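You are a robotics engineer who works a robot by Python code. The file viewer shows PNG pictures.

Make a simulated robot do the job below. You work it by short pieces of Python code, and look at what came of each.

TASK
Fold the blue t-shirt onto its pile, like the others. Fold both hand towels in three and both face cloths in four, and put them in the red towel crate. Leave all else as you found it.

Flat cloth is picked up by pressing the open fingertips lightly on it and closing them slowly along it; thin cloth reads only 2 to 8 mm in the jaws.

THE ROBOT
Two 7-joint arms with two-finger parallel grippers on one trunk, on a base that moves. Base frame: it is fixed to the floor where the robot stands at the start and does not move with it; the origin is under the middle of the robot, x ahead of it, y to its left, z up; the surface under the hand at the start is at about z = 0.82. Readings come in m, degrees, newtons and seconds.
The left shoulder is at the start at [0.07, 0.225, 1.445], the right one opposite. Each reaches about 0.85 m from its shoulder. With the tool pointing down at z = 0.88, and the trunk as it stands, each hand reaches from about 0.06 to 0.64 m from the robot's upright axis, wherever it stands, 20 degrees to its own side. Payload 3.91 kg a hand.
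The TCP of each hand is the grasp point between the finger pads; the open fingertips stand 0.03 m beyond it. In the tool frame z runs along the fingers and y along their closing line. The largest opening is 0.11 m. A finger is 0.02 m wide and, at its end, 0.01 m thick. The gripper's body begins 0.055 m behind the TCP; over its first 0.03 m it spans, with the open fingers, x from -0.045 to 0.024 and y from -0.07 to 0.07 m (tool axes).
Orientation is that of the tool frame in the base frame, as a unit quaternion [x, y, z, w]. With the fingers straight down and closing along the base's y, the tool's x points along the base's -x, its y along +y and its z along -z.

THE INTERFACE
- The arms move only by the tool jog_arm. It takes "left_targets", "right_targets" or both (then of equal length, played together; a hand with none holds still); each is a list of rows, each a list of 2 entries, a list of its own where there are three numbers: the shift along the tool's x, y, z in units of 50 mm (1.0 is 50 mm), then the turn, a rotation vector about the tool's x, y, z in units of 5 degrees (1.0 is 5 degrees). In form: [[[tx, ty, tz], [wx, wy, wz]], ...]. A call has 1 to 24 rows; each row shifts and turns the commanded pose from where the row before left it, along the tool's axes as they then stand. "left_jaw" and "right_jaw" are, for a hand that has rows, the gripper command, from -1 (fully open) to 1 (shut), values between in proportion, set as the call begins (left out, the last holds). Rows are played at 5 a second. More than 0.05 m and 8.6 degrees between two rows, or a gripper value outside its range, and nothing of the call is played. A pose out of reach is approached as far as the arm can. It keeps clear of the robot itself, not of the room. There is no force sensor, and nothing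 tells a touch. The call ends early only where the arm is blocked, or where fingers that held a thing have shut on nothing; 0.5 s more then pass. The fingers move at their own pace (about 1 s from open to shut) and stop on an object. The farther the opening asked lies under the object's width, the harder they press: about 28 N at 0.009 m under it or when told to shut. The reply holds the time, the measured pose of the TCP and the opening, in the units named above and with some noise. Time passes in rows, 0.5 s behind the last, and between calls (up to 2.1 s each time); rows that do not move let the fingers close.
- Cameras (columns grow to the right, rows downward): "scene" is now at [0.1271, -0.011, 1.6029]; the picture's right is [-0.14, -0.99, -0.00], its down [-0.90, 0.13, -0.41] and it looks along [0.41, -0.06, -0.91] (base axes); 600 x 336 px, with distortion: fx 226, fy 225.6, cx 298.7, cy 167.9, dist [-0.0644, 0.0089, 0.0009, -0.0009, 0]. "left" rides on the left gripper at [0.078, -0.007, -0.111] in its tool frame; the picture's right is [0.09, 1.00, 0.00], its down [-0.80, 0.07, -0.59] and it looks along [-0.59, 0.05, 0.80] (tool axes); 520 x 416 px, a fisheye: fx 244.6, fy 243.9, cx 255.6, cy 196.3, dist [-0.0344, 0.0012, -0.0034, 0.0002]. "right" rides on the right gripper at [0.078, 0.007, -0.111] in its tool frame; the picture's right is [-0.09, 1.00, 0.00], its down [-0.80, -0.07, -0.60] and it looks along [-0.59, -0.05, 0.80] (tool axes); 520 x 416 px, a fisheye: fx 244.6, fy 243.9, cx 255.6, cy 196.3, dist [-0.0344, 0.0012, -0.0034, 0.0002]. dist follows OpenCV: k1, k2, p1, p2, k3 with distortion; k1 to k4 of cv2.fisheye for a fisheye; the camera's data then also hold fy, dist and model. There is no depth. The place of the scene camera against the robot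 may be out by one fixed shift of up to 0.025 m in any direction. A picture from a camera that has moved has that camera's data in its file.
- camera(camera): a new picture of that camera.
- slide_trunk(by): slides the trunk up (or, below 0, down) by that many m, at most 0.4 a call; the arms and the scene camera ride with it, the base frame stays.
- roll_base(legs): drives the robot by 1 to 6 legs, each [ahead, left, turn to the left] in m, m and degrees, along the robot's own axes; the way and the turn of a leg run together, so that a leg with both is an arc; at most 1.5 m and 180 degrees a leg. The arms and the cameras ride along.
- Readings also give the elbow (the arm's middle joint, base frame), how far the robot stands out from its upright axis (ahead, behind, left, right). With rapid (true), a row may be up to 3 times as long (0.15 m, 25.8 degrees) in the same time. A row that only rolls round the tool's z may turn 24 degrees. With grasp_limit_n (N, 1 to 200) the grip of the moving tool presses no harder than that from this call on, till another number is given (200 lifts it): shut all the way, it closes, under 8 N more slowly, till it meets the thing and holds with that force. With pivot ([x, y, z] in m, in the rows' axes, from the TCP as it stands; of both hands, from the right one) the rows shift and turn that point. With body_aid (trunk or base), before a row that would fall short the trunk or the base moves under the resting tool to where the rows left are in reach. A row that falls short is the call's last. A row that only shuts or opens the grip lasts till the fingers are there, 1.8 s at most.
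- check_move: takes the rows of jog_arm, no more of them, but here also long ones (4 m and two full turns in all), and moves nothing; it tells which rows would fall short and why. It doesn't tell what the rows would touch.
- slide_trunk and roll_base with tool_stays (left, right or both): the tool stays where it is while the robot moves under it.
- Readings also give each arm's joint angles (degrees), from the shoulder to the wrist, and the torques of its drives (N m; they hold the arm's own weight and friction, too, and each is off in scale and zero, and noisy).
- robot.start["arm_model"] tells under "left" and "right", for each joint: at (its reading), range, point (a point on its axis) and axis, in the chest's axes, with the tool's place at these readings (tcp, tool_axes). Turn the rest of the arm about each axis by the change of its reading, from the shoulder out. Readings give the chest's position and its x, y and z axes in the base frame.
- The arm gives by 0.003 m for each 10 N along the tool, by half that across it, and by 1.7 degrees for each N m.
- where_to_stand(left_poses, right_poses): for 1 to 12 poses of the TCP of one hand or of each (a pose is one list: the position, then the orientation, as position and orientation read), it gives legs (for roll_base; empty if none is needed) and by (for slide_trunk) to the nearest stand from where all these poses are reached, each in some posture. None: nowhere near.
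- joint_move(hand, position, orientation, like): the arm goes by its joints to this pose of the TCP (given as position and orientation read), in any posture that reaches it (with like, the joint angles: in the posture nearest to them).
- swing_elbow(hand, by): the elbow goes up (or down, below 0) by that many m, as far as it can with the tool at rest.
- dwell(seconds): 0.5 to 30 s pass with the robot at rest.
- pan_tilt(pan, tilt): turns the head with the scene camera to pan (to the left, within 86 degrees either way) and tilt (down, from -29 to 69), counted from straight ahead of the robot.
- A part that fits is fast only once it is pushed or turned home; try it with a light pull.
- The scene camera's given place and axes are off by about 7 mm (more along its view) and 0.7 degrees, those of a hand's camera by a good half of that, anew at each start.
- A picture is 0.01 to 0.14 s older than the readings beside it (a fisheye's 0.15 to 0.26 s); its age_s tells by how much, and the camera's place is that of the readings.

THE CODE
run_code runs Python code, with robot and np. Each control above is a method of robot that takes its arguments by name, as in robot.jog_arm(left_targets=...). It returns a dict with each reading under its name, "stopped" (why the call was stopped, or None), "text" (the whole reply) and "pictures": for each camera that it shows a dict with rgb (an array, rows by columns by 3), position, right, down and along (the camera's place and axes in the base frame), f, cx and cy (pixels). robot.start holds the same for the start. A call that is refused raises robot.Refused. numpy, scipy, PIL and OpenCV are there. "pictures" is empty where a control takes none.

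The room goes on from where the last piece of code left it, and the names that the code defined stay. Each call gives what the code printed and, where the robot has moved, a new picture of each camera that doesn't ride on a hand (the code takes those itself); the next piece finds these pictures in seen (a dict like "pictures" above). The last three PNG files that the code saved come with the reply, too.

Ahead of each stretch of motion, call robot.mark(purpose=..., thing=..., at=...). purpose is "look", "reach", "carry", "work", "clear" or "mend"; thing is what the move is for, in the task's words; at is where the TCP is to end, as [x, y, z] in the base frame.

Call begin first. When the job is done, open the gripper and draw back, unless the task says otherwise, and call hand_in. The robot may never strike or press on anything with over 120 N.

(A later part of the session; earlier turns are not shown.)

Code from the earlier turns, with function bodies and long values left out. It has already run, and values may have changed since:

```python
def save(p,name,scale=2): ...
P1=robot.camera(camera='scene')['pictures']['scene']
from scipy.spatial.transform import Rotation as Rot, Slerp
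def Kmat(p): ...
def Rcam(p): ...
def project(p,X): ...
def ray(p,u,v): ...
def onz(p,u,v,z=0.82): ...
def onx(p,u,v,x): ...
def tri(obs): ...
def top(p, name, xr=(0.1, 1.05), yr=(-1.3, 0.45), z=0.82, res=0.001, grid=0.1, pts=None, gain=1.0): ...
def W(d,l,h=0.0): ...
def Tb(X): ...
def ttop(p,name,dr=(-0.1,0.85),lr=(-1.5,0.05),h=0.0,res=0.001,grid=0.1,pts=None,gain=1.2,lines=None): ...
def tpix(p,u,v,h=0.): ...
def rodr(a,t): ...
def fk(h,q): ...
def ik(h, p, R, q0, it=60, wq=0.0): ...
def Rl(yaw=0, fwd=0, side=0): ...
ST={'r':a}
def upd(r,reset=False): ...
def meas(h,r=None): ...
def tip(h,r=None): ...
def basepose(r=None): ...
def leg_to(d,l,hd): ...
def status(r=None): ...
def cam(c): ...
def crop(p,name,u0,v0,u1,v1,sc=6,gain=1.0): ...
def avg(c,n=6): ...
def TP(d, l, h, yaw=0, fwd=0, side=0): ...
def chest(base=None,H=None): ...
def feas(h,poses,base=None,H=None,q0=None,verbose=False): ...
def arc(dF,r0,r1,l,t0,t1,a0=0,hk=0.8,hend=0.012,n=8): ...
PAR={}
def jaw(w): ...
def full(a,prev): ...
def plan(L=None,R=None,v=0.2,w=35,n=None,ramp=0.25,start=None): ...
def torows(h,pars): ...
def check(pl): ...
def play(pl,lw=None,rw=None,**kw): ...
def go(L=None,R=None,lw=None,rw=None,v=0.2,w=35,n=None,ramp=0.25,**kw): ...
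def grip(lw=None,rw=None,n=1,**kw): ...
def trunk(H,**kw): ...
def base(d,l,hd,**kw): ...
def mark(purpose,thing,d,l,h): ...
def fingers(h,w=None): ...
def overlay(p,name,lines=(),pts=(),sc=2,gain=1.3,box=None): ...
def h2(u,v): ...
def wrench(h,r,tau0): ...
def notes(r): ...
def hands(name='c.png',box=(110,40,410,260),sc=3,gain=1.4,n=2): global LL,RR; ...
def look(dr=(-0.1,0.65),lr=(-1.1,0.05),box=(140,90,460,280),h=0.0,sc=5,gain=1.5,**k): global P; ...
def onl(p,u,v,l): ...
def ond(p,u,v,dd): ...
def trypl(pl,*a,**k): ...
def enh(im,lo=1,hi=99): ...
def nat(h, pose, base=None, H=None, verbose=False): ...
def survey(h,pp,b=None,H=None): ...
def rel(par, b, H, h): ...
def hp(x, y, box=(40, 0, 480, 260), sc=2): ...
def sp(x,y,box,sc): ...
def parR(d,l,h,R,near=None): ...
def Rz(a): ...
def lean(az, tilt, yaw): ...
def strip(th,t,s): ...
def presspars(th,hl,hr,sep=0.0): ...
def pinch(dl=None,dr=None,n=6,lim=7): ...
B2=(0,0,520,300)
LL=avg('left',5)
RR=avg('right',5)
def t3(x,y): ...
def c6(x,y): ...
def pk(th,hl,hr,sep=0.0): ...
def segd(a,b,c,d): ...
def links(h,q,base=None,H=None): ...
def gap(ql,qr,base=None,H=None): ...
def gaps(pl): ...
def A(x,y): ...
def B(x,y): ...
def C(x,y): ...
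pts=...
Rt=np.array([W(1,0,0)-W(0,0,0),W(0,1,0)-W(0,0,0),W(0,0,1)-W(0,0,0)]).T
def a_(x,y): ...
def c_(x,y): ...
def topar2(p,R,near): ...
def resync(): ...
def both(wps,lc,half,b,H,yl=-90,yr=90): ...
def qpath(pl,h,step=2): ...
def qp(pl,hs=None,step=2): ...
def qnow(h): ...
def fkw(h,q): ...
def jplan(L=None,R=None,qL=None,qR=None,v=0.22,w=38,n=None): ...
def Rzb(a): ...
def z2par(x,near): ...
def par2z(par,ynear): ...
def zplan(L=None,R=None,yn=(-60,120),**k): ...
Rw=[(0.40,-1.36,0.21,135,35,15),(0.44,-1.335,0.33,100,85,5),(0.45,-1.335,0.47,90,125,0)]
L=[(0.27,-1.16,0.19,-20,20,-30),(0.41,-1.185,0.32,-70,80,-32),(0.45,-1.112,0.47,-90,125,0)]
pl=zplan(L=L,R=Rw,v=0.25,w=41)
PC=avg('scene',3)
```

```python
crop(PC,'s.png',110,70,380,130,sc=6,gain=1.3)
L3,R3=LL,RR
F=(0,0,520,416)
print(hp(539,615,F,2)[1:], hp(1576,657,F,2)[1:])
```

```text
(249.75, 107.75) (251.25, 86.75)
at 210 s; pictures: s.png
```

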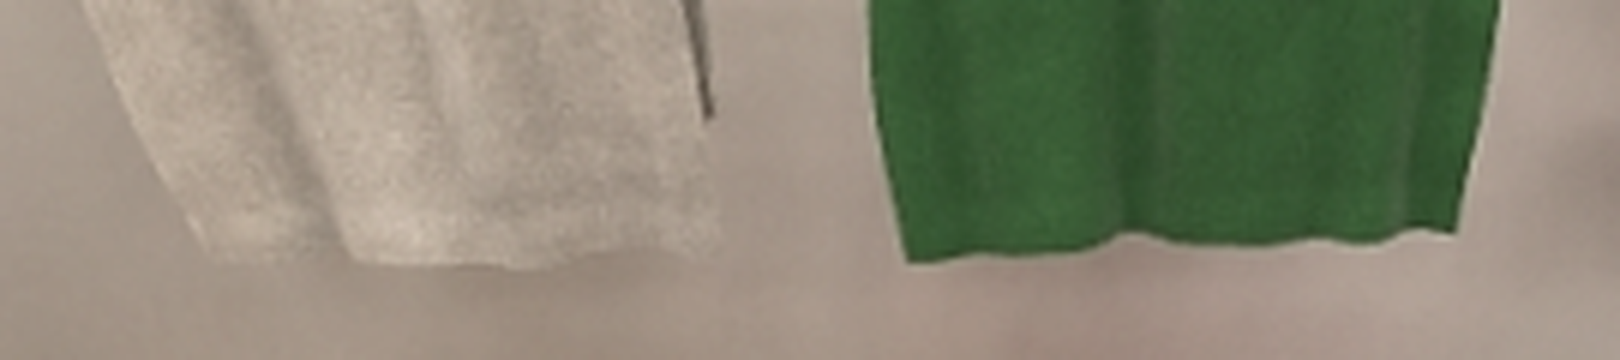

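```python
def s_(x,y): return (PC,110+(x+.5)/6-.5,70+(y+.5)/6-.5)
def T3(*o):
    X,e=tri(list(o)); return np.round(Tb(X),4),[np.round(x,1).tolist() for x in e]
print('gBL',T3(hp(539,615,F,2),s_(907,263)))
print('gBR',T3(hp(1576,657,F,2),s_(1457,235)))
print('wBR',T3(hp(530,775,F,2),s_(720,262)))
print('wback',T3(hp(462,755,F,2),s_(712,120)))
print('dip',T3(hp(540,484,F,2),hp(1549,432,F,2)), T3(hp(540,484,F,2),s_(1135,232)))
print('gBL',T3(hp(539,615,F,2),s_(907,263),*pts['gBL']))
print('gBR',T3(hp(1576,657,F,2),s_(1457,235),*pts['gBR']))
print('gback R',T3(hp(1609,675,F,2),(PC,370,60)) )
print(np.round(ond(*hp(1609,675,F,2),0.60),3),np.round(ond(*hp(1609,675,F,2),0.58),3))
```

```text
gBL (array([ 0.5446, -1.0976,  0.3741]), [[2.7, -5.9], [2.4, 0.9]])
gBR (array([ 0.5545, -1.3578,  0.3896]), [[2.7, 5.6], [2.5, -0.7]])
wBR (array([ 0.5501, -1.0089,  0.3747]), [[3.1, -6.6], [2.9, 0.2]])
wback (array([ 0.5676, -1.0135,  0.4374]), [[2.9, -5.8], [3.2, 0.3]])
dip (array([ 0.5639, -1.2026,  0.3934]), [[0.5, 0.0], [0.5, -0.1]]) (array([ 0.5569, -1.198 ,  0.3873]), [[-0.2, 0.6], [-0.2, -0.2]])
gBL (array([ 0.558 , -1.0924,  0.3737]), [[-4.3, -13.3], [1.1, -1.0], [0.4, 1.0], [0.2, -0.3], [4.1, 1.1]])
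gBR (array([ 0.5619, -1.3559,  0.3896]), [[6.6, 5.8], [1.3, -1.9], [0.2, 0.9], [-0.3, -0.2], [3.3, 0.2]])
gback R (array([ 0.6324, -1.3793,  0.4927]), [[-6.9, -10.8], [-7.5, 2.6]])
[ 0.6   -1.367  0.453] [ 0.58  -1.37   0.436]
at 210 s; pictures: none, as the robot has not moved
```

```python
pl=plan(L=[(0.534,-1.118,0.357,-90,145,0)],R=[(0.539,-1.338,0.372,90,145,0)],v=0.15)
qp(pl); trypl(pl); status()
hands('c.png',B2,2)
```

```text
left maxerr 0.0033
  q3 [-41 -34 -18] -17
  q4 [77 55 31] 30
  q5 [47 46 38] 38
  q6 [26 44 65] 65
  q7 [-74 -68 -70] -70
right maxerr 0.0018
  q3 [-28 -24 -16] -16
  q4 [83 64 44] 43
  q5 [32 32 29] 29
  q6 [29 44 59] 59
  q7 [-79 -75 -74] -73
check 5 rows: every row is in reach
t 212.0 base [-0.208 -1.197  0.   ] H 1.2897 head [0.0, 40.0]
left tip [ 0.5353 -1.1179  0.3567] err mm [ 1.3  0.1 -0.3] w 0.08 q [44.5, -12.6, -20.5, 30.4, 44.1, 63.9, -65.4] elbow [ 0.08 -1.05  0.27] tau [20.4, -4.83, 0.1, 9.45, 0.45, 0.43, 0.08]
right tip [ 0.5396 -1.3368  0.3711] err mm [ 0.6  1.2 -0.9] w 0.08 q [38.6, -4.8, -18.0, 45.1, 31.5, 58.2, -72.5] elbow [ 0.07 -1.39  0.25] tau [18.2, -1.6, 0.27, 7.83, 0.35, 0.46, -0.01]
at 212 s; pictures: scene
```

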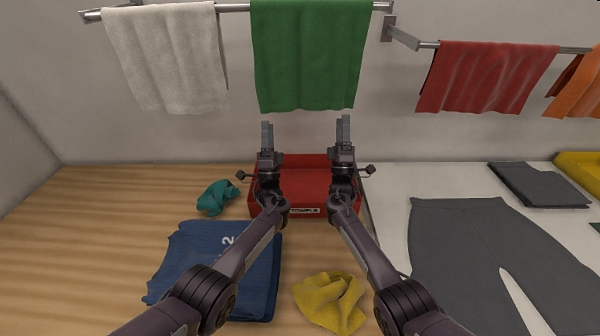

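View /workdir/runs/start0/c.png

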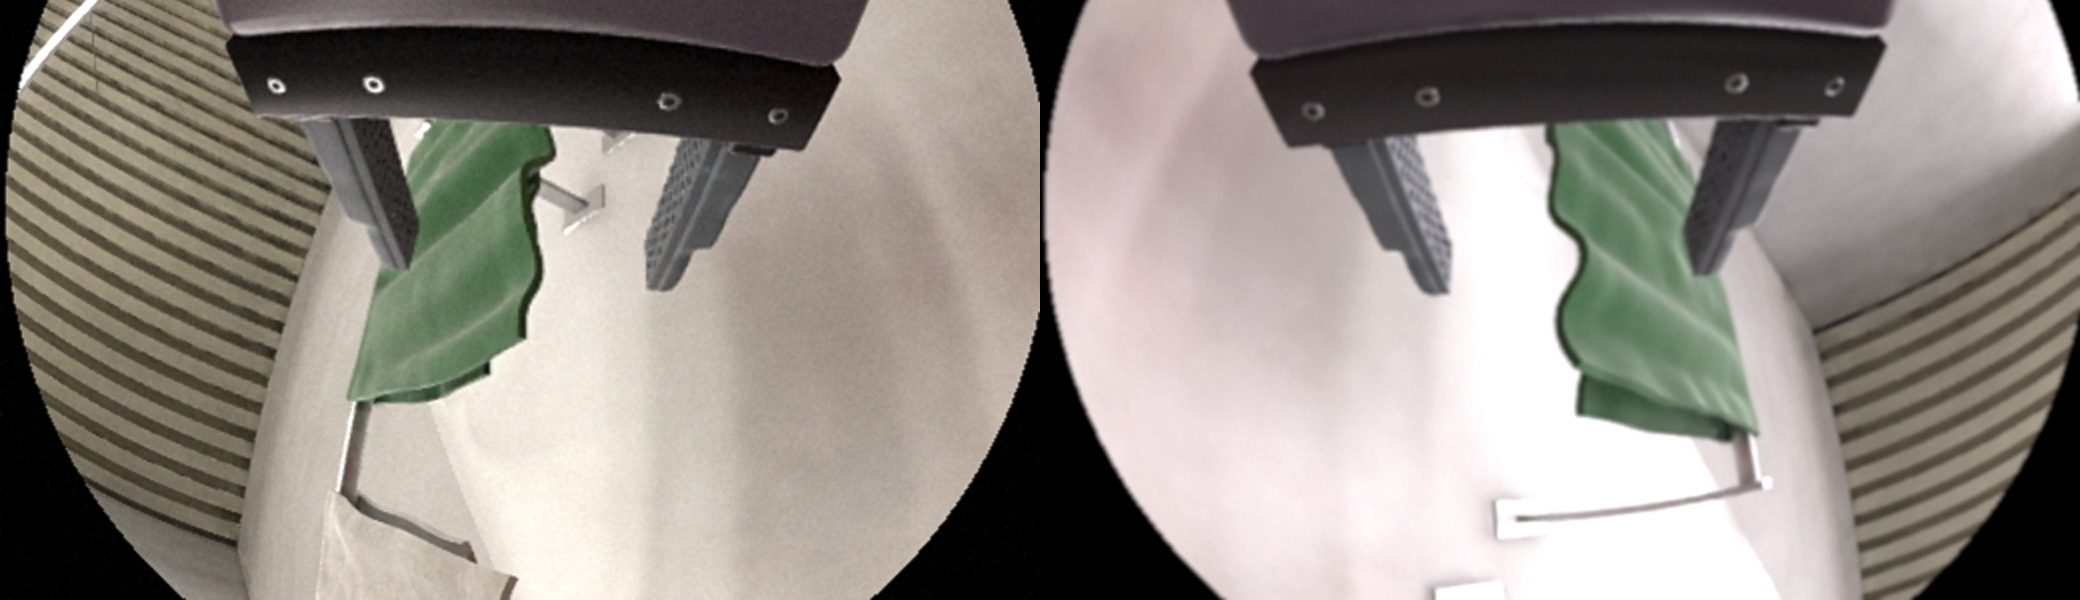

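```python
oL=[(L3,249.75,107.75),hp(524,338,B2,2)]; oR=[(R3,251.25,86.75),hp(1580,370,B2,2)]
print('gBL',T3(*oL),T3(oL[1],s_(907,263)))
print('gBR',T3(*oR),T3(oR[1],s_(1457,235)))
for dd in (0.55,0.56,0.57):
    print(dd,np.round(ond(*oL[1],dd),4),np.round(ond(*oL[0],dd),4),np.round(ond(*oR[1],dd),4),np.round(ond(*oR[0],dd),4),np.round(ond(*s_(907,263),dd),4),np.round(ond(*s_(1457,235),dd),4))
```

```text
gBL (array([ 0.5514, -1.1053,  0.3767]), [[0.5, -1.0], [-0.5, 1.6]]) (array([ 0.5474, -1.096 ,  0.3732]), [[2.4, -7.8], [1.9, 0.8]])
gBR (array([ 0.5504, -1.3657,  0.3897]), [[-0.2, -0.5], [0.4, 0.8]]) (array([ 0.5529, -1.3579,  0.3905]), [[3.7, 10.0], [2.7, -0.8]])
0.55 [ 0.55   -1.1032  0.3751] [ 0.55   -1.106   0.3752] [ 0.55   -1.3665  0.3894] [ 0.55   -1.3653  0.3891] [ 0.55   -1.0902  0.3743] [ 0.55   -1.3499  0.3893]
0.56 [ 0.56   -1.1102  0.3906] [ 0.56   -1.1094  0.3822] [ 0.56   -1.3608  0.4054] [ 0.56   -1.363   0.3966] [ 0.56   -1.0884  0.3693] [ 0.56   -1.3525  0.3846]
0.57 [ 0.57   -1.1173  0.4061] [ 0.57   -1.1128  0.3892] [ 0.57   -1.3551  0.4214] [ 0.57   -1.3607  0.4041] [ 0.57   -1.0865  0.3644] [ 0.57   -1.355   0.3798]
at 212 s; pictures: none, as the robot has not moved
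```

```python
pl=plan(L=[(0.563,-1.124,0.397,-90,145,0)],R=[(0.566,-1.345,0.410,90,145,0)],v=0.1)
trypl(pl)
grip(0,0,grasp_limit_n=15)
status()
hands('c.png',B2,2)
```

```text
check 4 rows: every row is in reach
t 217.7 base [-0.208 -1.197  0.   ] H 1.2897 head [0.0, 40.0]
left tip [ 0.5638 -1.1236  0.3961] err mm [ 0.8  0.3 -0.8] w 0.0032 q [51.9, -14.2, -17.7, 24.8, 39.9, 63.0, -68.3] elbow [ 0.1  -1.05  0.31] tau [22.27, -5.31, -0.36, 9.09, 0.4, 0.51, 0.06]
right tip [ 0.566  -1.345   0.4087] err mm [-0.1  0.1 -1.2] w 0.0032 q [44.3, -4.2, -17.6, 42.6, 29.7, 55.0, -72.4] elbow [ 0.09 -1.4   0.27] tau [20.06, -2.03, 0.45, 7.26, 0.29, 0.48, -0.05]
at 218 s; pictures: scene
```

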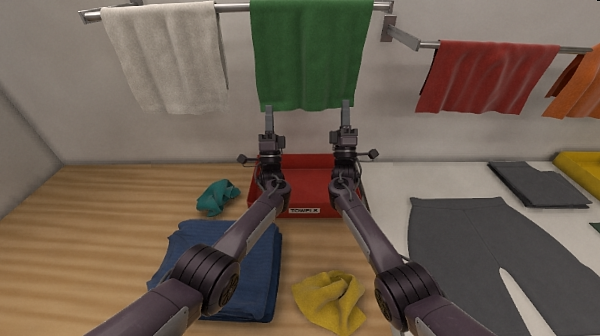

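View /workdir/runs/start0/c.png

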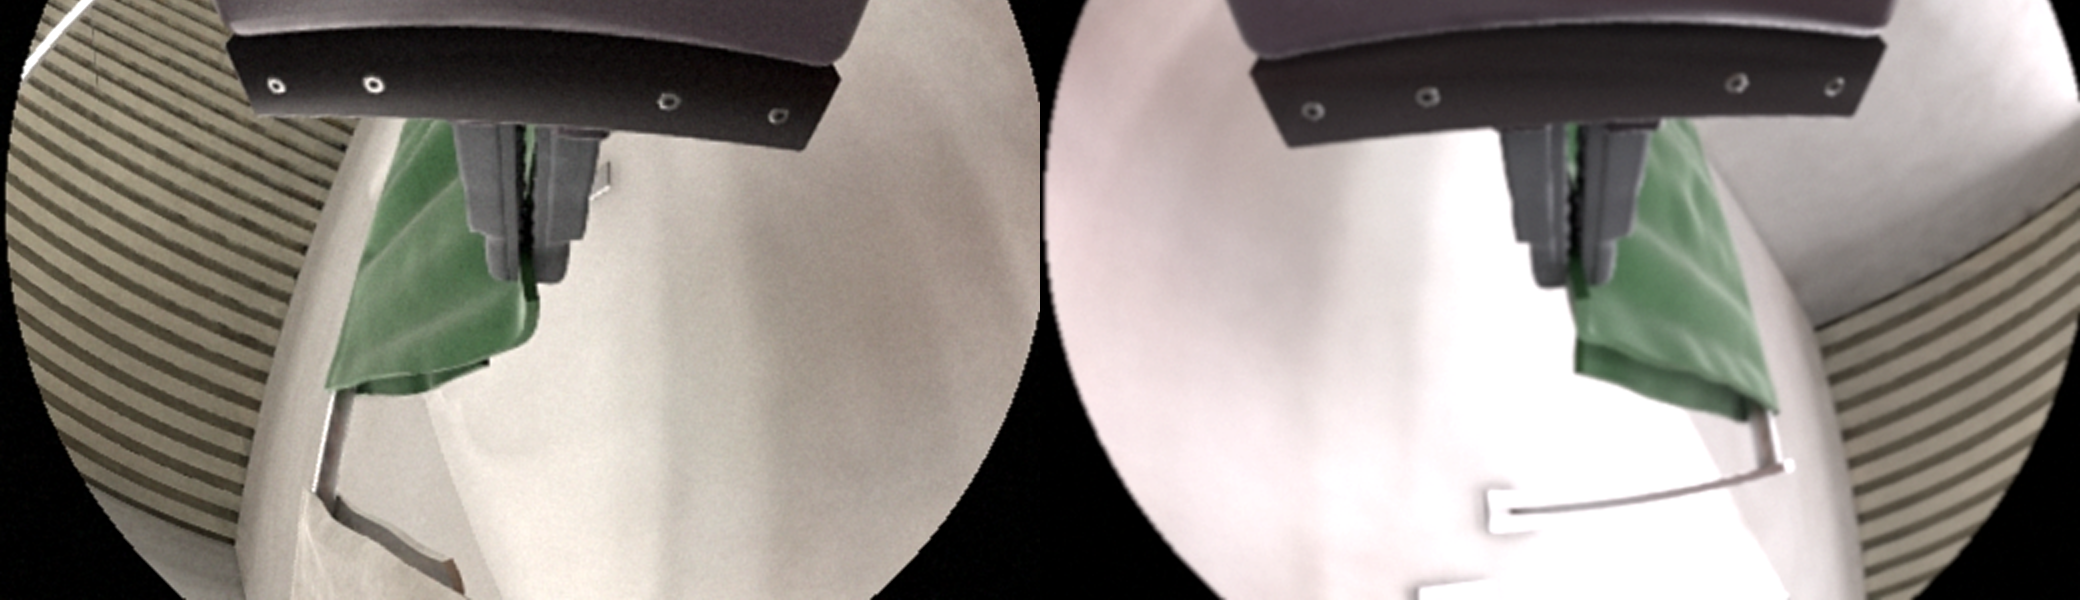

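```python
hands('c.png',(220,100,300,190),8)
def mir(wps,lc,half):
    return dict(L=[(w[0],lc+(w[3] if len(w)>3 else half),w[1],-90,w[2],0) for w in wps],R=[(w[0],lc-(w[3] if len(w)>3 else half),w[1],90,w[2],0) for w in wps])
pl=plan(**mir([(0.50,0.42,115),(0.43,0.50,78)],-1.2345,0.116),v=0.18,w=40)
qp(pl); check(pl)
```

```text
left maxerr 0.0054
  q3 [-23 -35 -36 -35 -37 -48] -48
  q4 [ 31  68  92 107 113 109] 109
  q5 [42 39 36 38 57 82] 81
  q6 [ 57  24  -3 -31 -59 -79] -78
  q7 [ -67  -76  -85  -96 -115 -124] -123
right maxerr 0.0017
  q3 [-19 -24 -24 -23 -24 -26] -26
  q4 [ 46  75  98 113 120 120] 120
  q5 [30 27 25 24 31 34] 33
  q6 [ 51  24  -3 -31 -63 -79] -78
  q7 [-73 -78 -83 -89 -95 -94] -94
check 11 rows: every row is in reach
at 219 s; pictures: scene, c.png
```

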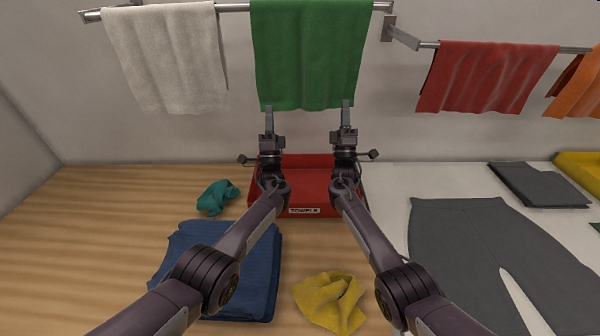

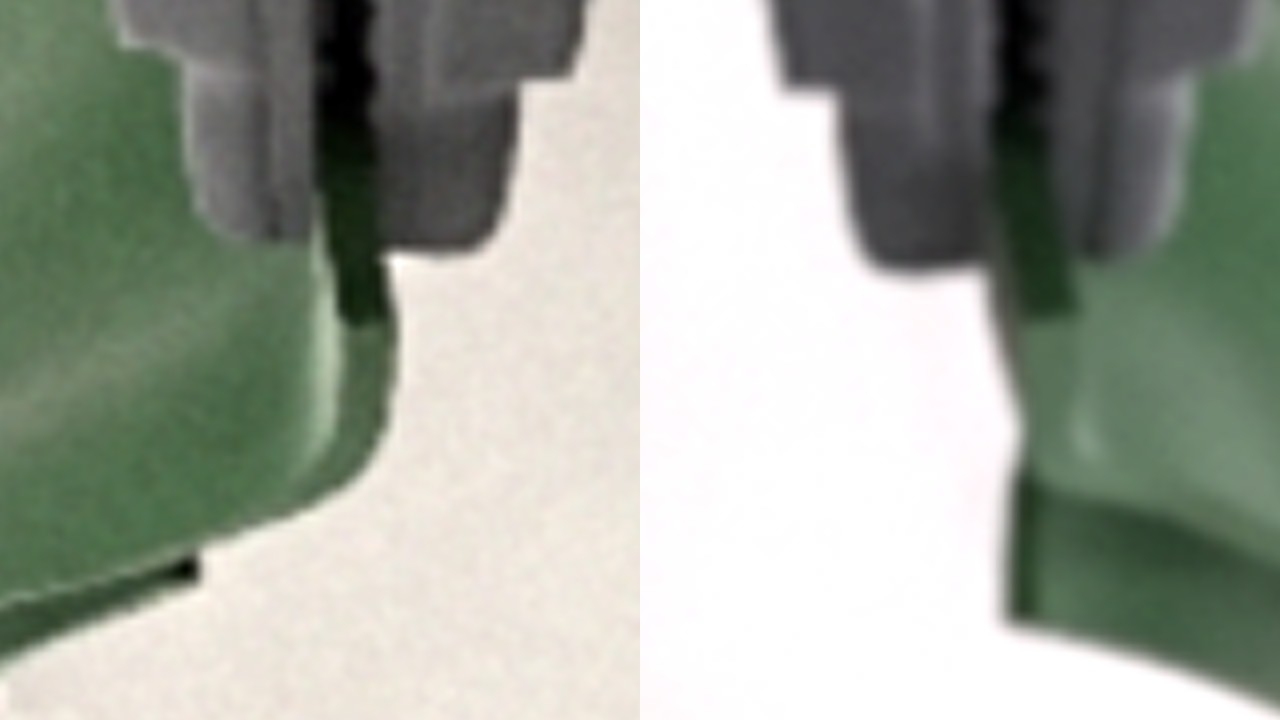

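View /workdir/runs/start0/c.png

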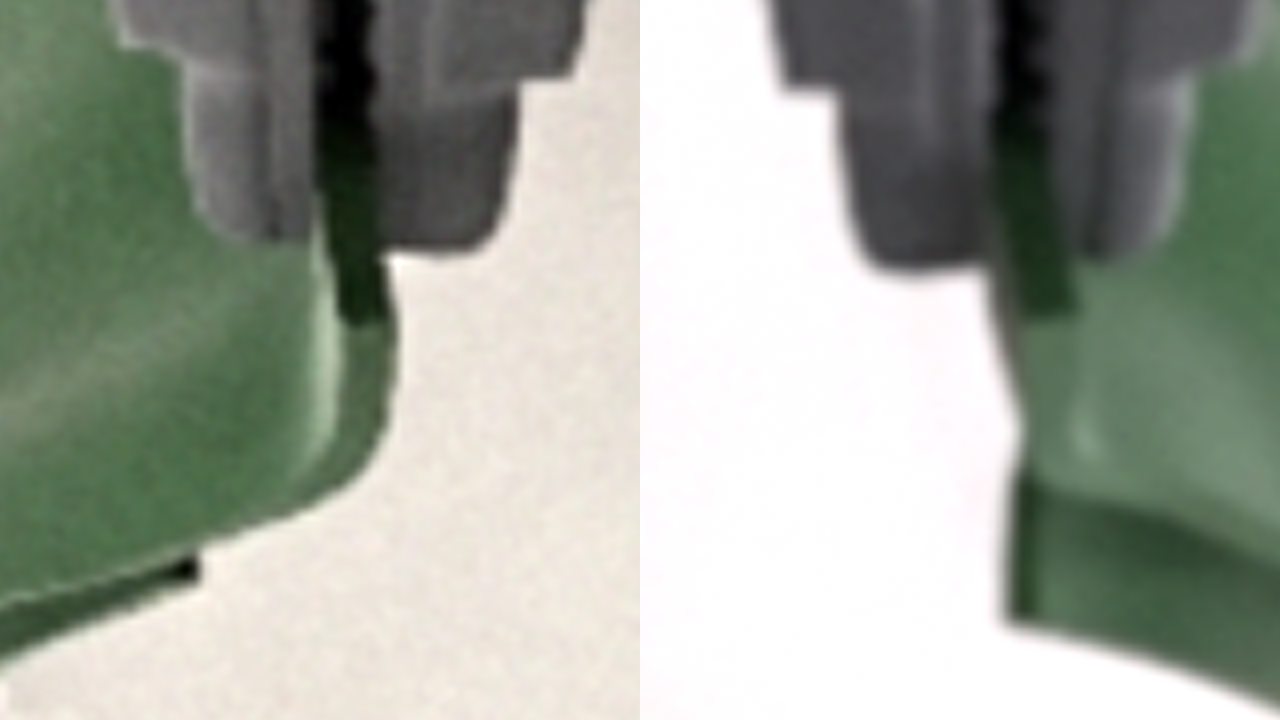

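```python
ttop(P1,'t0.png',(-1.2,0.4),(-2.6,-0.4),-0.82,0.003,0.2)
pl=plan(**mir([(0.50,0.42,120),(0.42,0.50,100)],-1.2345,0.116),v=0.18,w=40)
qp(pl)
```

```text
left maxerr 0.003
  q3 [-24 -35 -36 -36 -37] -36
  q4 [ 33  72  96 112 118] 118
  q5 [42 38 36 40 46] 46
  q6 [ 55  21  -4 -27 -39] -39
  q7 [ -67  -77  -86  -98 -109] -108
right maxerr 0.0018
  q3 [-19 -24 -24 -23 -24] -23
  q4 [ 48  79 101 118 124] 124
  q5 [30 27 26 26 30] 29
  q6 [ 50  21  -3 -29 -43] -43
  q7 [-73 -78 -84 -90 -97] -96
at 219 s; pictures: t0.png
```

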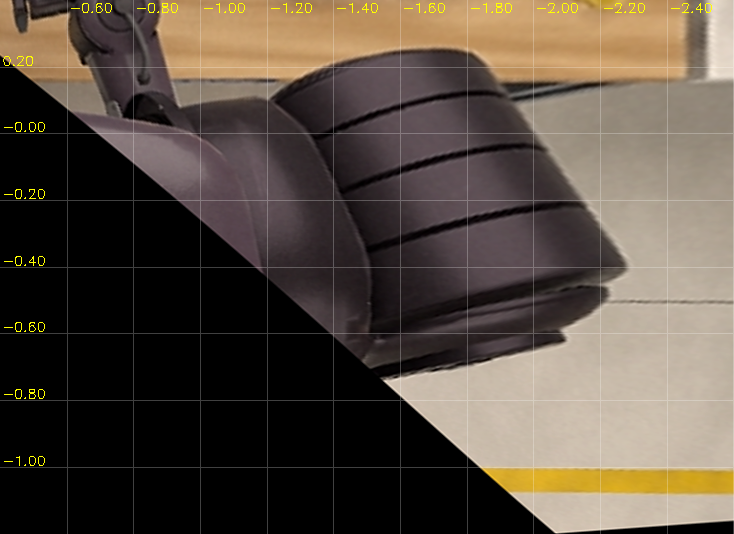

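```python
mark('carry','green hand towel',0.17,-1.23,0.675)
pl=plan(**mir([(0.50,0.43,120),(0.42,0.52,102)],-1.2345,0.115),v=0.18,w=40)
trypl(pl,0,0,grasp_limit_n=30)
trunk(1.445)
status()
Q1=cam('scene'); save(Q1,'s1.png') if False else None
base(-0.46,-1.197,0)
status()
hands('c.png',(0,0,520,416),2)
```

```text
check 9 rows: every row is in reach
t 223.9 base [-0.208 -1.197  0.   ] H 1.4449 head [0.0, 40.0]
left tip [ 0.4187 -1.1183  0.6751] err mm [0. 0. 0.] w 0.0029 q [38.0, 13.3, -45.5, 118.2, 53.7, -45.0, -100.2] elbow [ 0.06 -0.92  0.4 ] tau [15.66, -3.15, 4.62, 5.92, -0.31, 0.74, 0.02]
right tip [ 0.4198 -1.3505  0.6743] err mm [0. 0. 0.] w 0.0029 q [24.7, 11.6, -24.7, 124.5, 30.3, -43.3, -94.9] elbow [ 0.   -1.48  0.36] tau [12.89, -0.85, 2.79, 4.87, -0.19, 0.81, -0.07]
t 226.6 base [-0.457 -1.197  0.4  ] H 1.4449 head [0.0, 40.0]
left tip [ 0.1656 -1.1172  0.676 ] err mm [0. 0. 0.] w 0.0029 q [38.0, 13.2, -45.5, 118.2, 53.8, -45.1, -100.2] elbow [-0.19 -0.92  0.4 ] tau [16.23, -3.35, 4.51, 6.04, -0.27, 1.0, 0.06]
right tip [ 0.1674 -1.3492  0.675 ] err mm [0. 0. 0.] w 0.0029 q [24.9, 11.6, -24.7, 124.5, 30.3, -43.8, -94.9] elbow [-0.25 -1.48  0.37] tau [13.15, -1.01, 2.91, 4.88, -0.23, 1.08, 0.0]
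at 227 s; pictures: scene
```

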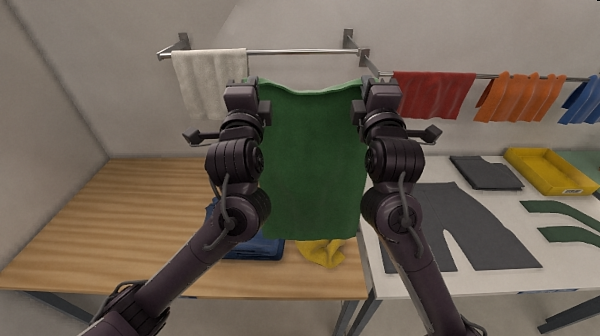

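View /workdir/runs/start0/c.png

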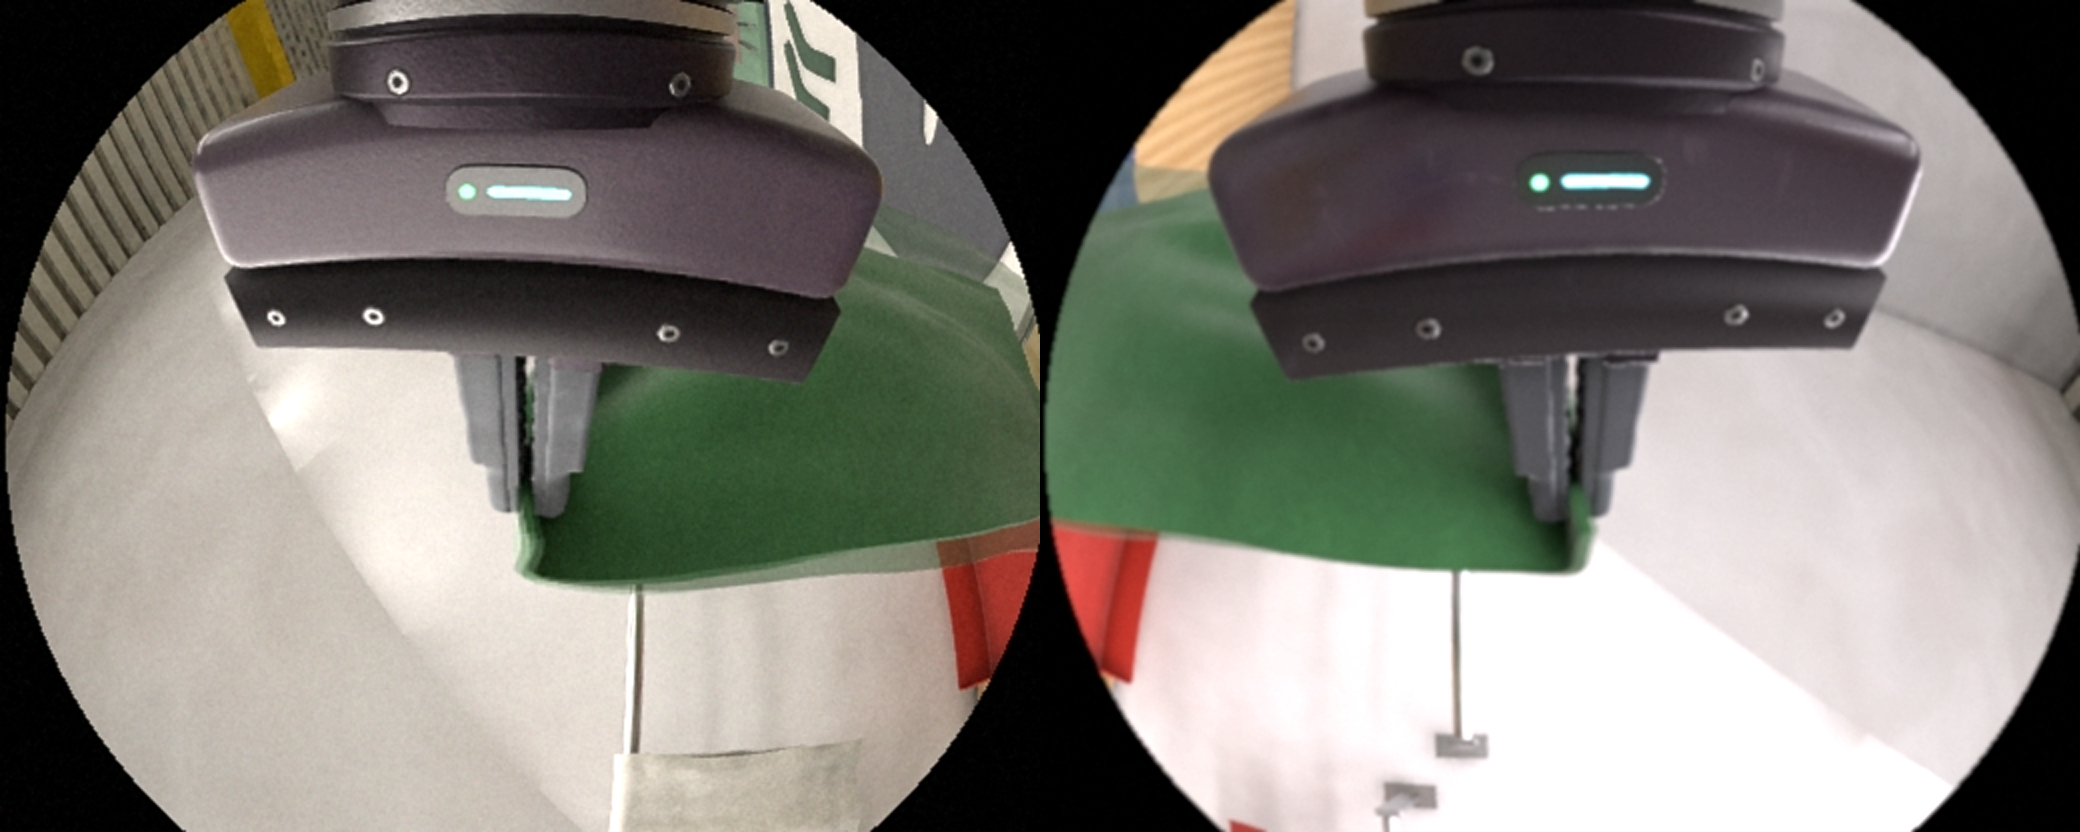

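```python
mark('carry','green hand towel',0.38,-0.5,0.675)
base(-0.25,-0.575,0)
upd(robot.pan_tilt(pan=0,tilt=50))
status()
P=avg('scene',2)
crop(P,'s.png',200,0,420,260,sc=4,gain=1.4)
```

```text
t 232.3 base [-0.25  -0.589  0.6  ] H 1.4449 head [0.0, 49.9]
left tip [ 0.3725 -0.5038  0.6755] err mm [-0.3 -3.   0.1] w 0.0029 q [38.0, 13.2, -45.5, 118.3, 53.8, -45.1, -100.3] elbow [ 0.01 -0.31  0.4 ] tau [15.24, -3.05, 4.18, 5.99, -0.22, 0.91, 0.01]
right tip [ 0.3752 -0.7361  0.6747] err mm [-0.2 -3.  -0.2] w 0.0029 q [24.9, 11.6, -24.7, 124.6, 30.3, -43.8, -94.9] elbow [-0.04 -0.86  0.37] tau [12.46, -0.23, 2.52, 5.04, -0.14, 0.95, -0.08]
at 233 s; pictures: scene, s.png
```

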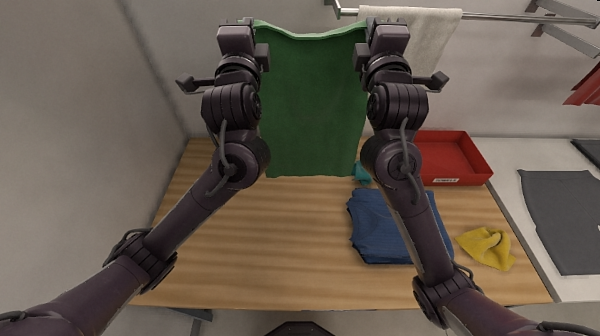

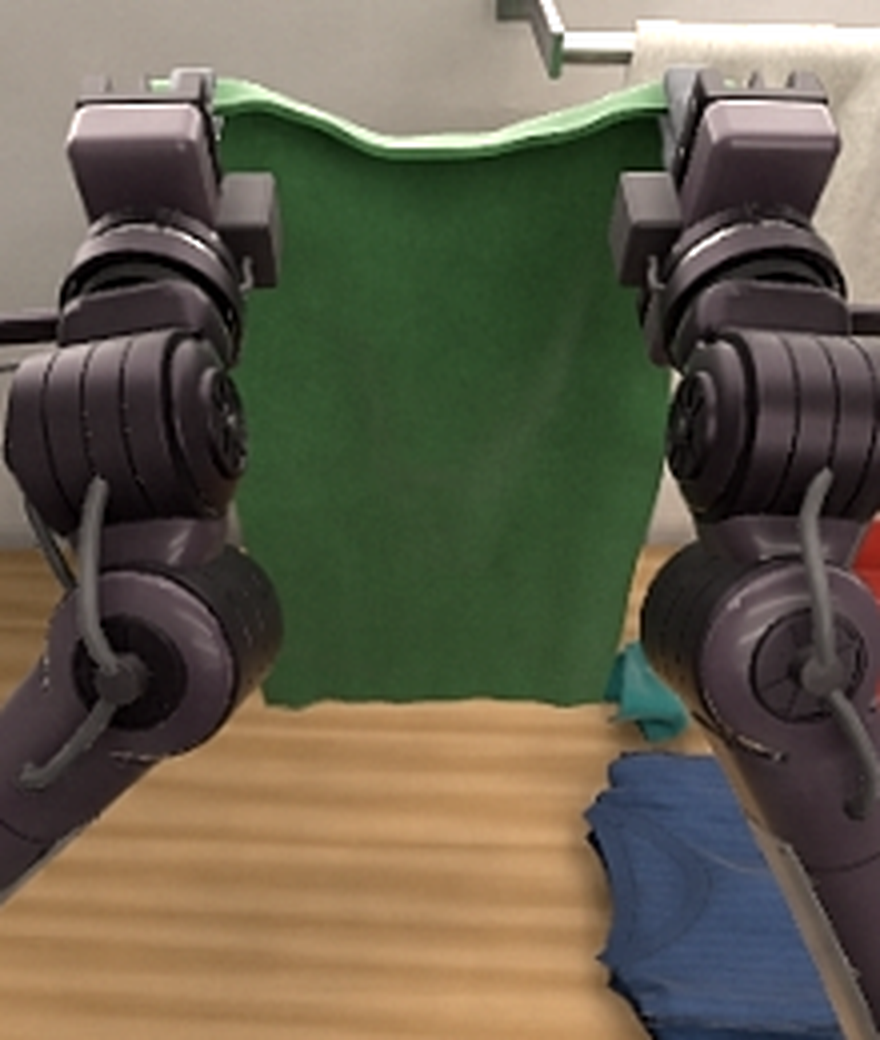

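```python
import cv2
def greenmask(im):
    im=im.astype(float); return (im[...,1]>im[...,0]*1.15)&(im[...,1]>im[...,2]*1.3)
for i in range(3):
    p=cam('scene'); m=greenmask(p['rgb'])
    col=m[100:220,300]; v=100+np.where(col)[0].max()+0.5
    row=np.where(m[int(v)-4,240:380])[0]+240
    print(p.get('age_s'),v,row.min(),row.max(),np.round(ond(p,row.min()-.5,v,0.383),3),np.round(ond(p,row.max()+.5,v,0.383),3))
for x,y in ((150,85),(735,80),(420,150)): print(np.round(ond(P,200+x/4,y/4,0.365),3))
```

```text
0.049 174.5 267 351 [ 0.383 -0.473  0.195] [ 0.383 -0.766  0.197]
0.049 174.5 267 351 [ 0.383 -0.473  0.195] [ 0.383 -0.766  0.197]
0.049 174.5 267 351 [ 0.383 -0.473  0.195] [ 0.383 -0.766  0.197]
[ 0.365 -0.473  0.671]
[ 0.365 -0.739  0.675]
[ 0.365 -0.597  0.642]
at 235 s; pictures: none, as the robot has not moved
```

```python
lc=-0.56
wps=[(0.395,0.53,80),(0.345,0.455,66),(0.20,0.30,40),(0.03,0.135,12)]
pl=plan(**mir(wps,lc,0.121),v=0.2,w=35)
qp(pl); gaps(pl); check(pl)
pl=plan(**mir(wps+[(0.12,0.10,-5),(0.21,0.015,-25)],lc,0.121),v=0.2,w=35)
qp(pl); check(pl)
```

```text
left maxerr 0.0013
  q3 [-44 -37 -30 -31 -34 -38 -41 -40 -37 -33] -32
  q4 [118 119 119 123 128 132 134 133 131 127] 126
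  q5 [51 39 29 30 34 38 40 40 39 37] 36
  q6 [-46 -50 -55 -65 -73 -77 -79 -80 -79 -77] -77
  q7 [-98 -89 -83 -83 -82 -80 -79 -80 -84 -87] -87
right maxerr 0.0091
  q3 [-26 -32 -35 -40 -47 -36 -34 -33 -33 -31] -30
  q4 [123 118 115 118 120 124 127 126 123 120] 119
  q5 [32 40 46 59 81 82 82 82 81 78] 77
  q6 [-44 -46 -51 -61 -67 -56 -52 -52 -54 -56] -56
  q7 [ -96 -101 -104 -112 -126 -153 -160 -161 -157 -153] -152
gap [0.121 0.13  0.134 0.124 0.108 0.094 0.093 0.093 0.092 0.091] q [-31.  23. -33. 127.  36. -77. -87.] [ -34.  -17.  -31.  120.   77.  -57. -152.]
check 20 rows: every row is in reach
left maxerr 0.0023
  q3 [-44 -37 -30 -30 -34 -37 -40 -43 -44 -35 -25 -18 -10  -6] -5
  q4 [118 119 119 122 127 131 134 135 134 129 116  91  57  35] 35
  q5 [51 40 29 29 34 37 39 42 42 35 28 23 18 15] 14
  q6 [ -46  -49  -55  -64  -72  -76  -79  -78  -75  -75  -90 -100  -97  -91] -90
  q7 [-98 -89 -83 -83 -83 -81 -79 -77 -77 -82 -91 -96 -97 -96] -95
right maxerr 31.2838
  q3 [-26 -31 -35 -38 -46 -37 -34 -36 -37 -34 -22 -39 -14  -3] -3
  q4 [123 119 115 117 120 124 126 128 127 122 107  78  43  20] 20
  q5 [32 39 45 56 77 82 82 81 76 77 82 76 54 34] 33
  q6 [ -44  -46  -51  -60  -67  -57  -52  -52  -53  -57  -63 -105  -92  -83] -83
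  q7 [ -96 -101 -104 -110 -123 -150 -159 -157 -148 -147 -160 -128 -124 -108] -108
check 27 rows: every row is in reach
at 235 s; pictures: scene
```

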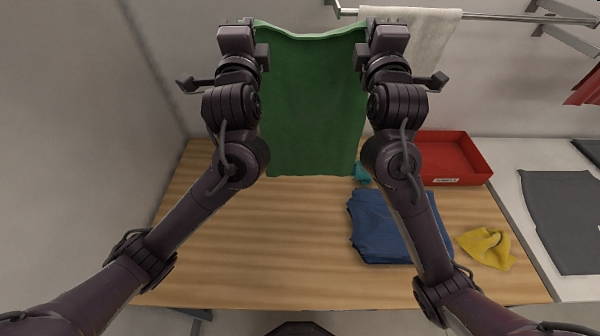

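```python
for lc in (-0.575,-0.585):
  for wps in ([(0.395,0.53,80),(0.345,0.455,66),(0.20,0.30,40),(0.03,0.135,12)],[(0.395,0.53,85),(0.345,0.455,75),(0.20,0.30,45),(0.04,0.135,12)]):
    pl=plan(**mir(wps+[(0.13,0.09,-3),(0.215,0.015,-22)],lc,0.121),v=0.2,w=35)
    print(lc,wps[0]); qp(pl)
```

```text
-0.575 (0.395, 0.53, 80)
left maxerr 0.0031
  q3 [-44 -39 -34 -35 -41 -47 -52 -56 -55 -43 -31 -22 -13  -7] -7
  q4 [118 118 118 121 126 130 132 133 132 127 115  91  59  38] 37
  q5 [51 42 34 37 44 48 51 53 53 46 38 32 25 20] 20
  q6 [-46 -49 -55 -65 -73 -78 -81 -81 -78 -77 -87 -95 -94 -89] -89
  q7 [ -98  -91  -86  -87  -86  -83  -80  -79  -80  -86  -95 -101 -102  -99] -99
right maxerr 0.0131
  q3 [-26 -30 -32 -36 -46 -70 -80 -85 -82 -58 -42 -30 -15  -7] -6
  q4 [123 119 116 119 122 125 128 129 128 123 111  87  54  32] 32
  q5 [31 37 42 52 72 82 82 82 82 71 62 53 41 31] 31
  q6 [-44 -46 -52 -61 -70 -83 -88 -88 -84 -80 -89 -96 -92 -86] -86
  q7 [ -96  -99 -102 -107 -116  -99  -89  -85  -88  -99 -108 -113 -113 -107] -107
-0.575 (0.395, 0.53, 85)
left maxerr 0.0046
  q3 [-44 -39 -36 -39 -43 -49 -57 -62 -52 -40 -30 -20  -9] -6
  q4 [118 118 117 122 127 130 131 132 130 123 103  75  42] 35
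  q5 [51 42 36 40 49 60 71 75 66 57 49 41 30] 27
  q6 [-45 -47 -49 -53 -59 -66 -73 -76 -75 -79 -93 -96 -90] -87
  q7 [ -98  -89  -83  -85  -90  -96  -99  -98  -98 -103 -109 -111 -108] -106
right maxerr 18.7361
  q3 [-26 -30 -32 -35 -39 -44 -46 -42 -42 -30 -15 -25  -6] -2
  q4 [123 119 116 120 125 128 129 129 126 118  97  65  32] 25
  q5 [31 36 39 45 55 69 82 82 81 82 82 72 47] 41
  q6 [-43 -43 -45 -48 -53 -58 -61 -59 -62 -63 -68 -95 -84] -82
  q7 [ -96  -98  -99 -102 -109 -120 -132 -140 -137 -152 -161 -136 -122] -117
-0.585 (0.395, 0.53, 80)
left maxerr 0.0039
  q3 [-44 -40 -36 -39 -46 -54 -60 -65 -64 -48 -35 -25 -14  -7] -7
  q4 [118 117 117 120 125 129 131 132 131 126 113  90  57  36] 35
  q5 [51 44 37 42 50 56 58 60 61 53 45 38 30 23] 23
  q6 [-46 -49 -56 -65 -74 -80 -83 -83 -80 -78 -88 -95 -93 -88] -88
  q7 [ -98  -92  -88  -89  -89  -85  -81  -79  -81  -89  -98 -104 -104 -101] -101
right maxerr 0.0084
  q3 [-25 -29 -30 -35 -45 -63 -74 -79 -73 -52 -39 -28 -15  -7] -6
  q4 [123 120 117 120 124 126 129 130 129 125 112  88  55  34] 33
  q5 [31 36 39 49 66 81 82 82 82 68 60 51 40 31] 31
  q6 [-44 -46 -52 -62 -71 -81 -86 -86 -82 -78 -88 -96 -93 -87] -87
  q7 [ -95  -98 -100 -104 -110 -104  -94  -90  -95 -101 -108 -113 -113 -108] -107
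-0.585 (0.395, 0.53, 85)
left maxerr 0.0168
  q3 [-44 -41 -38 -41 -46 -52 -64 -73 -59 -44 -33 -22  -9] -6
  q4 [118 117 116 121 126 129 130 130 128 121 102  74  40] 33
  q5 [51 44 38 44 53 67 82 82 72 61 53 44 32] 29
  q6 [-45 -47 -49 -53 -59 -65 -74 -79 -77 -80 -93 -96 -89] -87
  q7 [ -98  -90  -85  -88  -93 -102 -105  -96  -98 -104 -110 -113 -109] -106
right maxerr 18.8082
  q3 [-26 -29 -30 -33 -38 -42 -46 -43 -42 -30 -13 -24  -5] -2
  q4 [123 120 117 121 126 129 130 130 127 119  98  66  33] 26
  q5 [31 35 37 42 52 67 81 82 80 82 82 72 48] 42
  q6 [-43 -44 -45 -49 -54 -59 -63 -61 -65 -65 -68 -95 -85] -82
  q7 [ -95  -97  -97 -100 -107 -118 -129 -137 -133 -151 -163 -137 -123] -118
at 235 s; pictures: none, as the robot has not moved
```

```python
def toeR(x):
    d,l,h,yaw,fwd,toe=x
    R=TP(0,0,0,yaw,fwd,0)[1]
    n=Rt@np.array([np.cos(np.radians(fwd)),0,np.sin(np.radians(fwd))])   # closing axis in the sagittal plane
    R=Rot.from_rotvec(np.radians(toe)*n).as_matrix()@R
    return topar2(W(d,l,h)-0.03*R[:,2],R,(0,0,0,yaw,fwd,toe))
def par2toe(par,yaw):
    p,R=TP(*par); z=Rt.T@R[:,2]
    return np.array([par[0],par[1],par[2],yaw,np.degrees(np.arctan2(z[0],-z[2]))%360-(360 if np.degrees(np.arctan2(z[0],-z[2]))%360>200 else 0),np.degrees(np.arcsin(z[1]))])
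print(toeR((0.3,-0.5,0.2,-90,0,10)), par2toe(toeR((0.3,-0.5,0.2,-90,70,10)),-90))
def splan(wps,lc,half,**k):
    # wps: (d,h,fwd,toe_in[,half[,lc]]) ; d,h may be pairs (left,right)
    L=[];R=[]
    for w in wps:
        hf=w[4] if len(w)>4 else half; c=w[5] if len(w)>5 else lc
        d=np.broadcast_to(w[0],2); h=np.broadcast_to(w[1],2); t=np.broadcast_to(w[3],2)
        L.append((d[0],c+hf,h[0],-90,w[2],-t[0])); R.append((d[1],c-hf,h[1],90,w[2],t[1]))
    st={'left':par2toe(PAR['left'],-90),'right':par2toe(PAR['right'],90)}
    p0=plan(L=L,R=R,start=st,**k)
    return {h:np.array([toeR(x) for x in rr]) for h,rr in p0.items()}
lc=-0.57
for toe in (6,12):
    wps=[(0.395,0.53,78,toe),(0.345,0.455,62,toe),(0.20,0.30,36,toe*.5),(0.035,0.135,12,0)]
    pl=splan(wps+[(0.13,0.09,-3,0),(0.215,0.015,-22,0)],lc,0.121,v=0.2,w=35)
    print(toe); qp(pl)
```

```text
[  0.3  -0.5   0.2 -90.    0.   10. ] [  0.3  -0.5   0.2 -90.   70.   10. ]
6
left maxerr 0.0023
  q3 [-44 -33 -20 -16 -15 -18 -21 -26 -33 -32 -20 -12  -7  -5] -5
  q4 [118 120 120 123 127 131 134 135 134 129 116  93  61  41] 40
  q5 [50 30  8  1  0  1  3  5  9  8  0 -3 -3 -3] -2
  q6 [-46 -50 -55 -66 -75 -80 -82 -81 -78 -78 -86 -95 -94 -90] -90
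  q7 [-97 -83 -74 -73 -73 -70 -66 -60 -52 -54 -68 -75 -78 -79] -79
right maxerr 0.0022
  q3 [-25 -25 -25 -26 -31 -38 -44 -51 -60 -53 -35 -23 -13  -8] -7
  q4 [123 121 118 121 125 129 131 132 131 126 114  90  58  37] 37
  q5 [30 26 22 25 30 34 37 39 41 39 31 24 19 15] 14
  q6 [-44 -48 -55 -67 -76 -82 -85 -85 -83 -81 -88 -95 -94 -89] -88
  q7 [-95 -92 -90 -90 -88 -82 -75 -69 -63 -68 -82 -91 -93 -91] -91
12
left maxerr 0.0034
  q3 [-43 -27 -11  -4   2   0  -4 -10 -22 -26 -11  -4  -3  -4] -4
  q4 [118 121 120 122 126 130 133 134 134 128 115  90  57  36] 36
  q5 [ 49  17 -14 -30 -42 -42 -40 -37 -29 -29 -38 -37 -32 -26] -26
  q6 [-46 -49 -52 -62 -72 -78 -81 -80 -78 -78 -87 -95 -94 -88] -88
  q7 [-96 -76 -60 -54 -53 -51 -45 -36 -22 -21 -39 -49 -54 -59] -58
right maxerr 0.002
  q3 [-25 -20 -15 -12 -12 -18 -25 -32 -45 -44 -27 -16  -9  -7] -6
  q4 [123 122 119 122 127 130 133 134 132 127 115  91  59  38] 38
  q5 [29 14 -1 -7 -7 -3  0  3  7  6 -2 -5 -5 -5] -4
  q6 [-44 -48 -54 -65 -73 -78 -82 -82 -81 -81 -87 -95 -94 -89] -89
  q7 [-94 -84 -77 -75 -74 -68 -60 -52 -40 -41 -58 -68 -73 -74] -74
at 235 s; pictures: none, as the robot has not moved
```

```python
mark('work','green hand towel',0.035,-0.45,0.135)
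lc=-0.57
wps=[(0.40,0.535,78,(7,12)),(0.345,0.455,62,(7,12)),(0.20,0.30,36,(4,7)),(0.035,0.135,12,0)]
pl=splan(wps,lc,0.121,v=0.2,w=35)
trypl(pl)
upd(robot.pan_tilt(pan=0,tilt=62))
status()
look((-0.1,0.6),(-0.95,-0.2),(190,90,410,290),0.003,5)
hands('c.png',(0,0,520,416),2)
```

```text
check 20 rows: every row is in reach
t 241.1 base [-0.25  -0.589  0.6  ] H 1.4447 head [0.0, 62.0]
left tip [ 0.0369 -0.4524  0.1343] err mm [ 1.8 -3.4 -0.7] w 0.0029 q [-27.8, 28.1, -27.6, 126.6, -7.2, -78.9, -44.9] elbow [-0.29 -0.23  0.38] tau [1.81, -0.18, 1.17, 9.29, 0.27, 0.08, 0.09]
right tip [ 0.035  -0.6924  0.1341] err mm [-0.1 -1.6 -0.9] w 0.0029 q [-20.8, 30.8, -37.8, 125.2, -3.0, -81.0, -39.5] elbow [-0.26 -0.96  0.37] tau [1.8, 0.95, 1.31, 7.25, 0.2, 0.01, -0.04]
at 241 s; pictures: scene, t0.png, s.png
```

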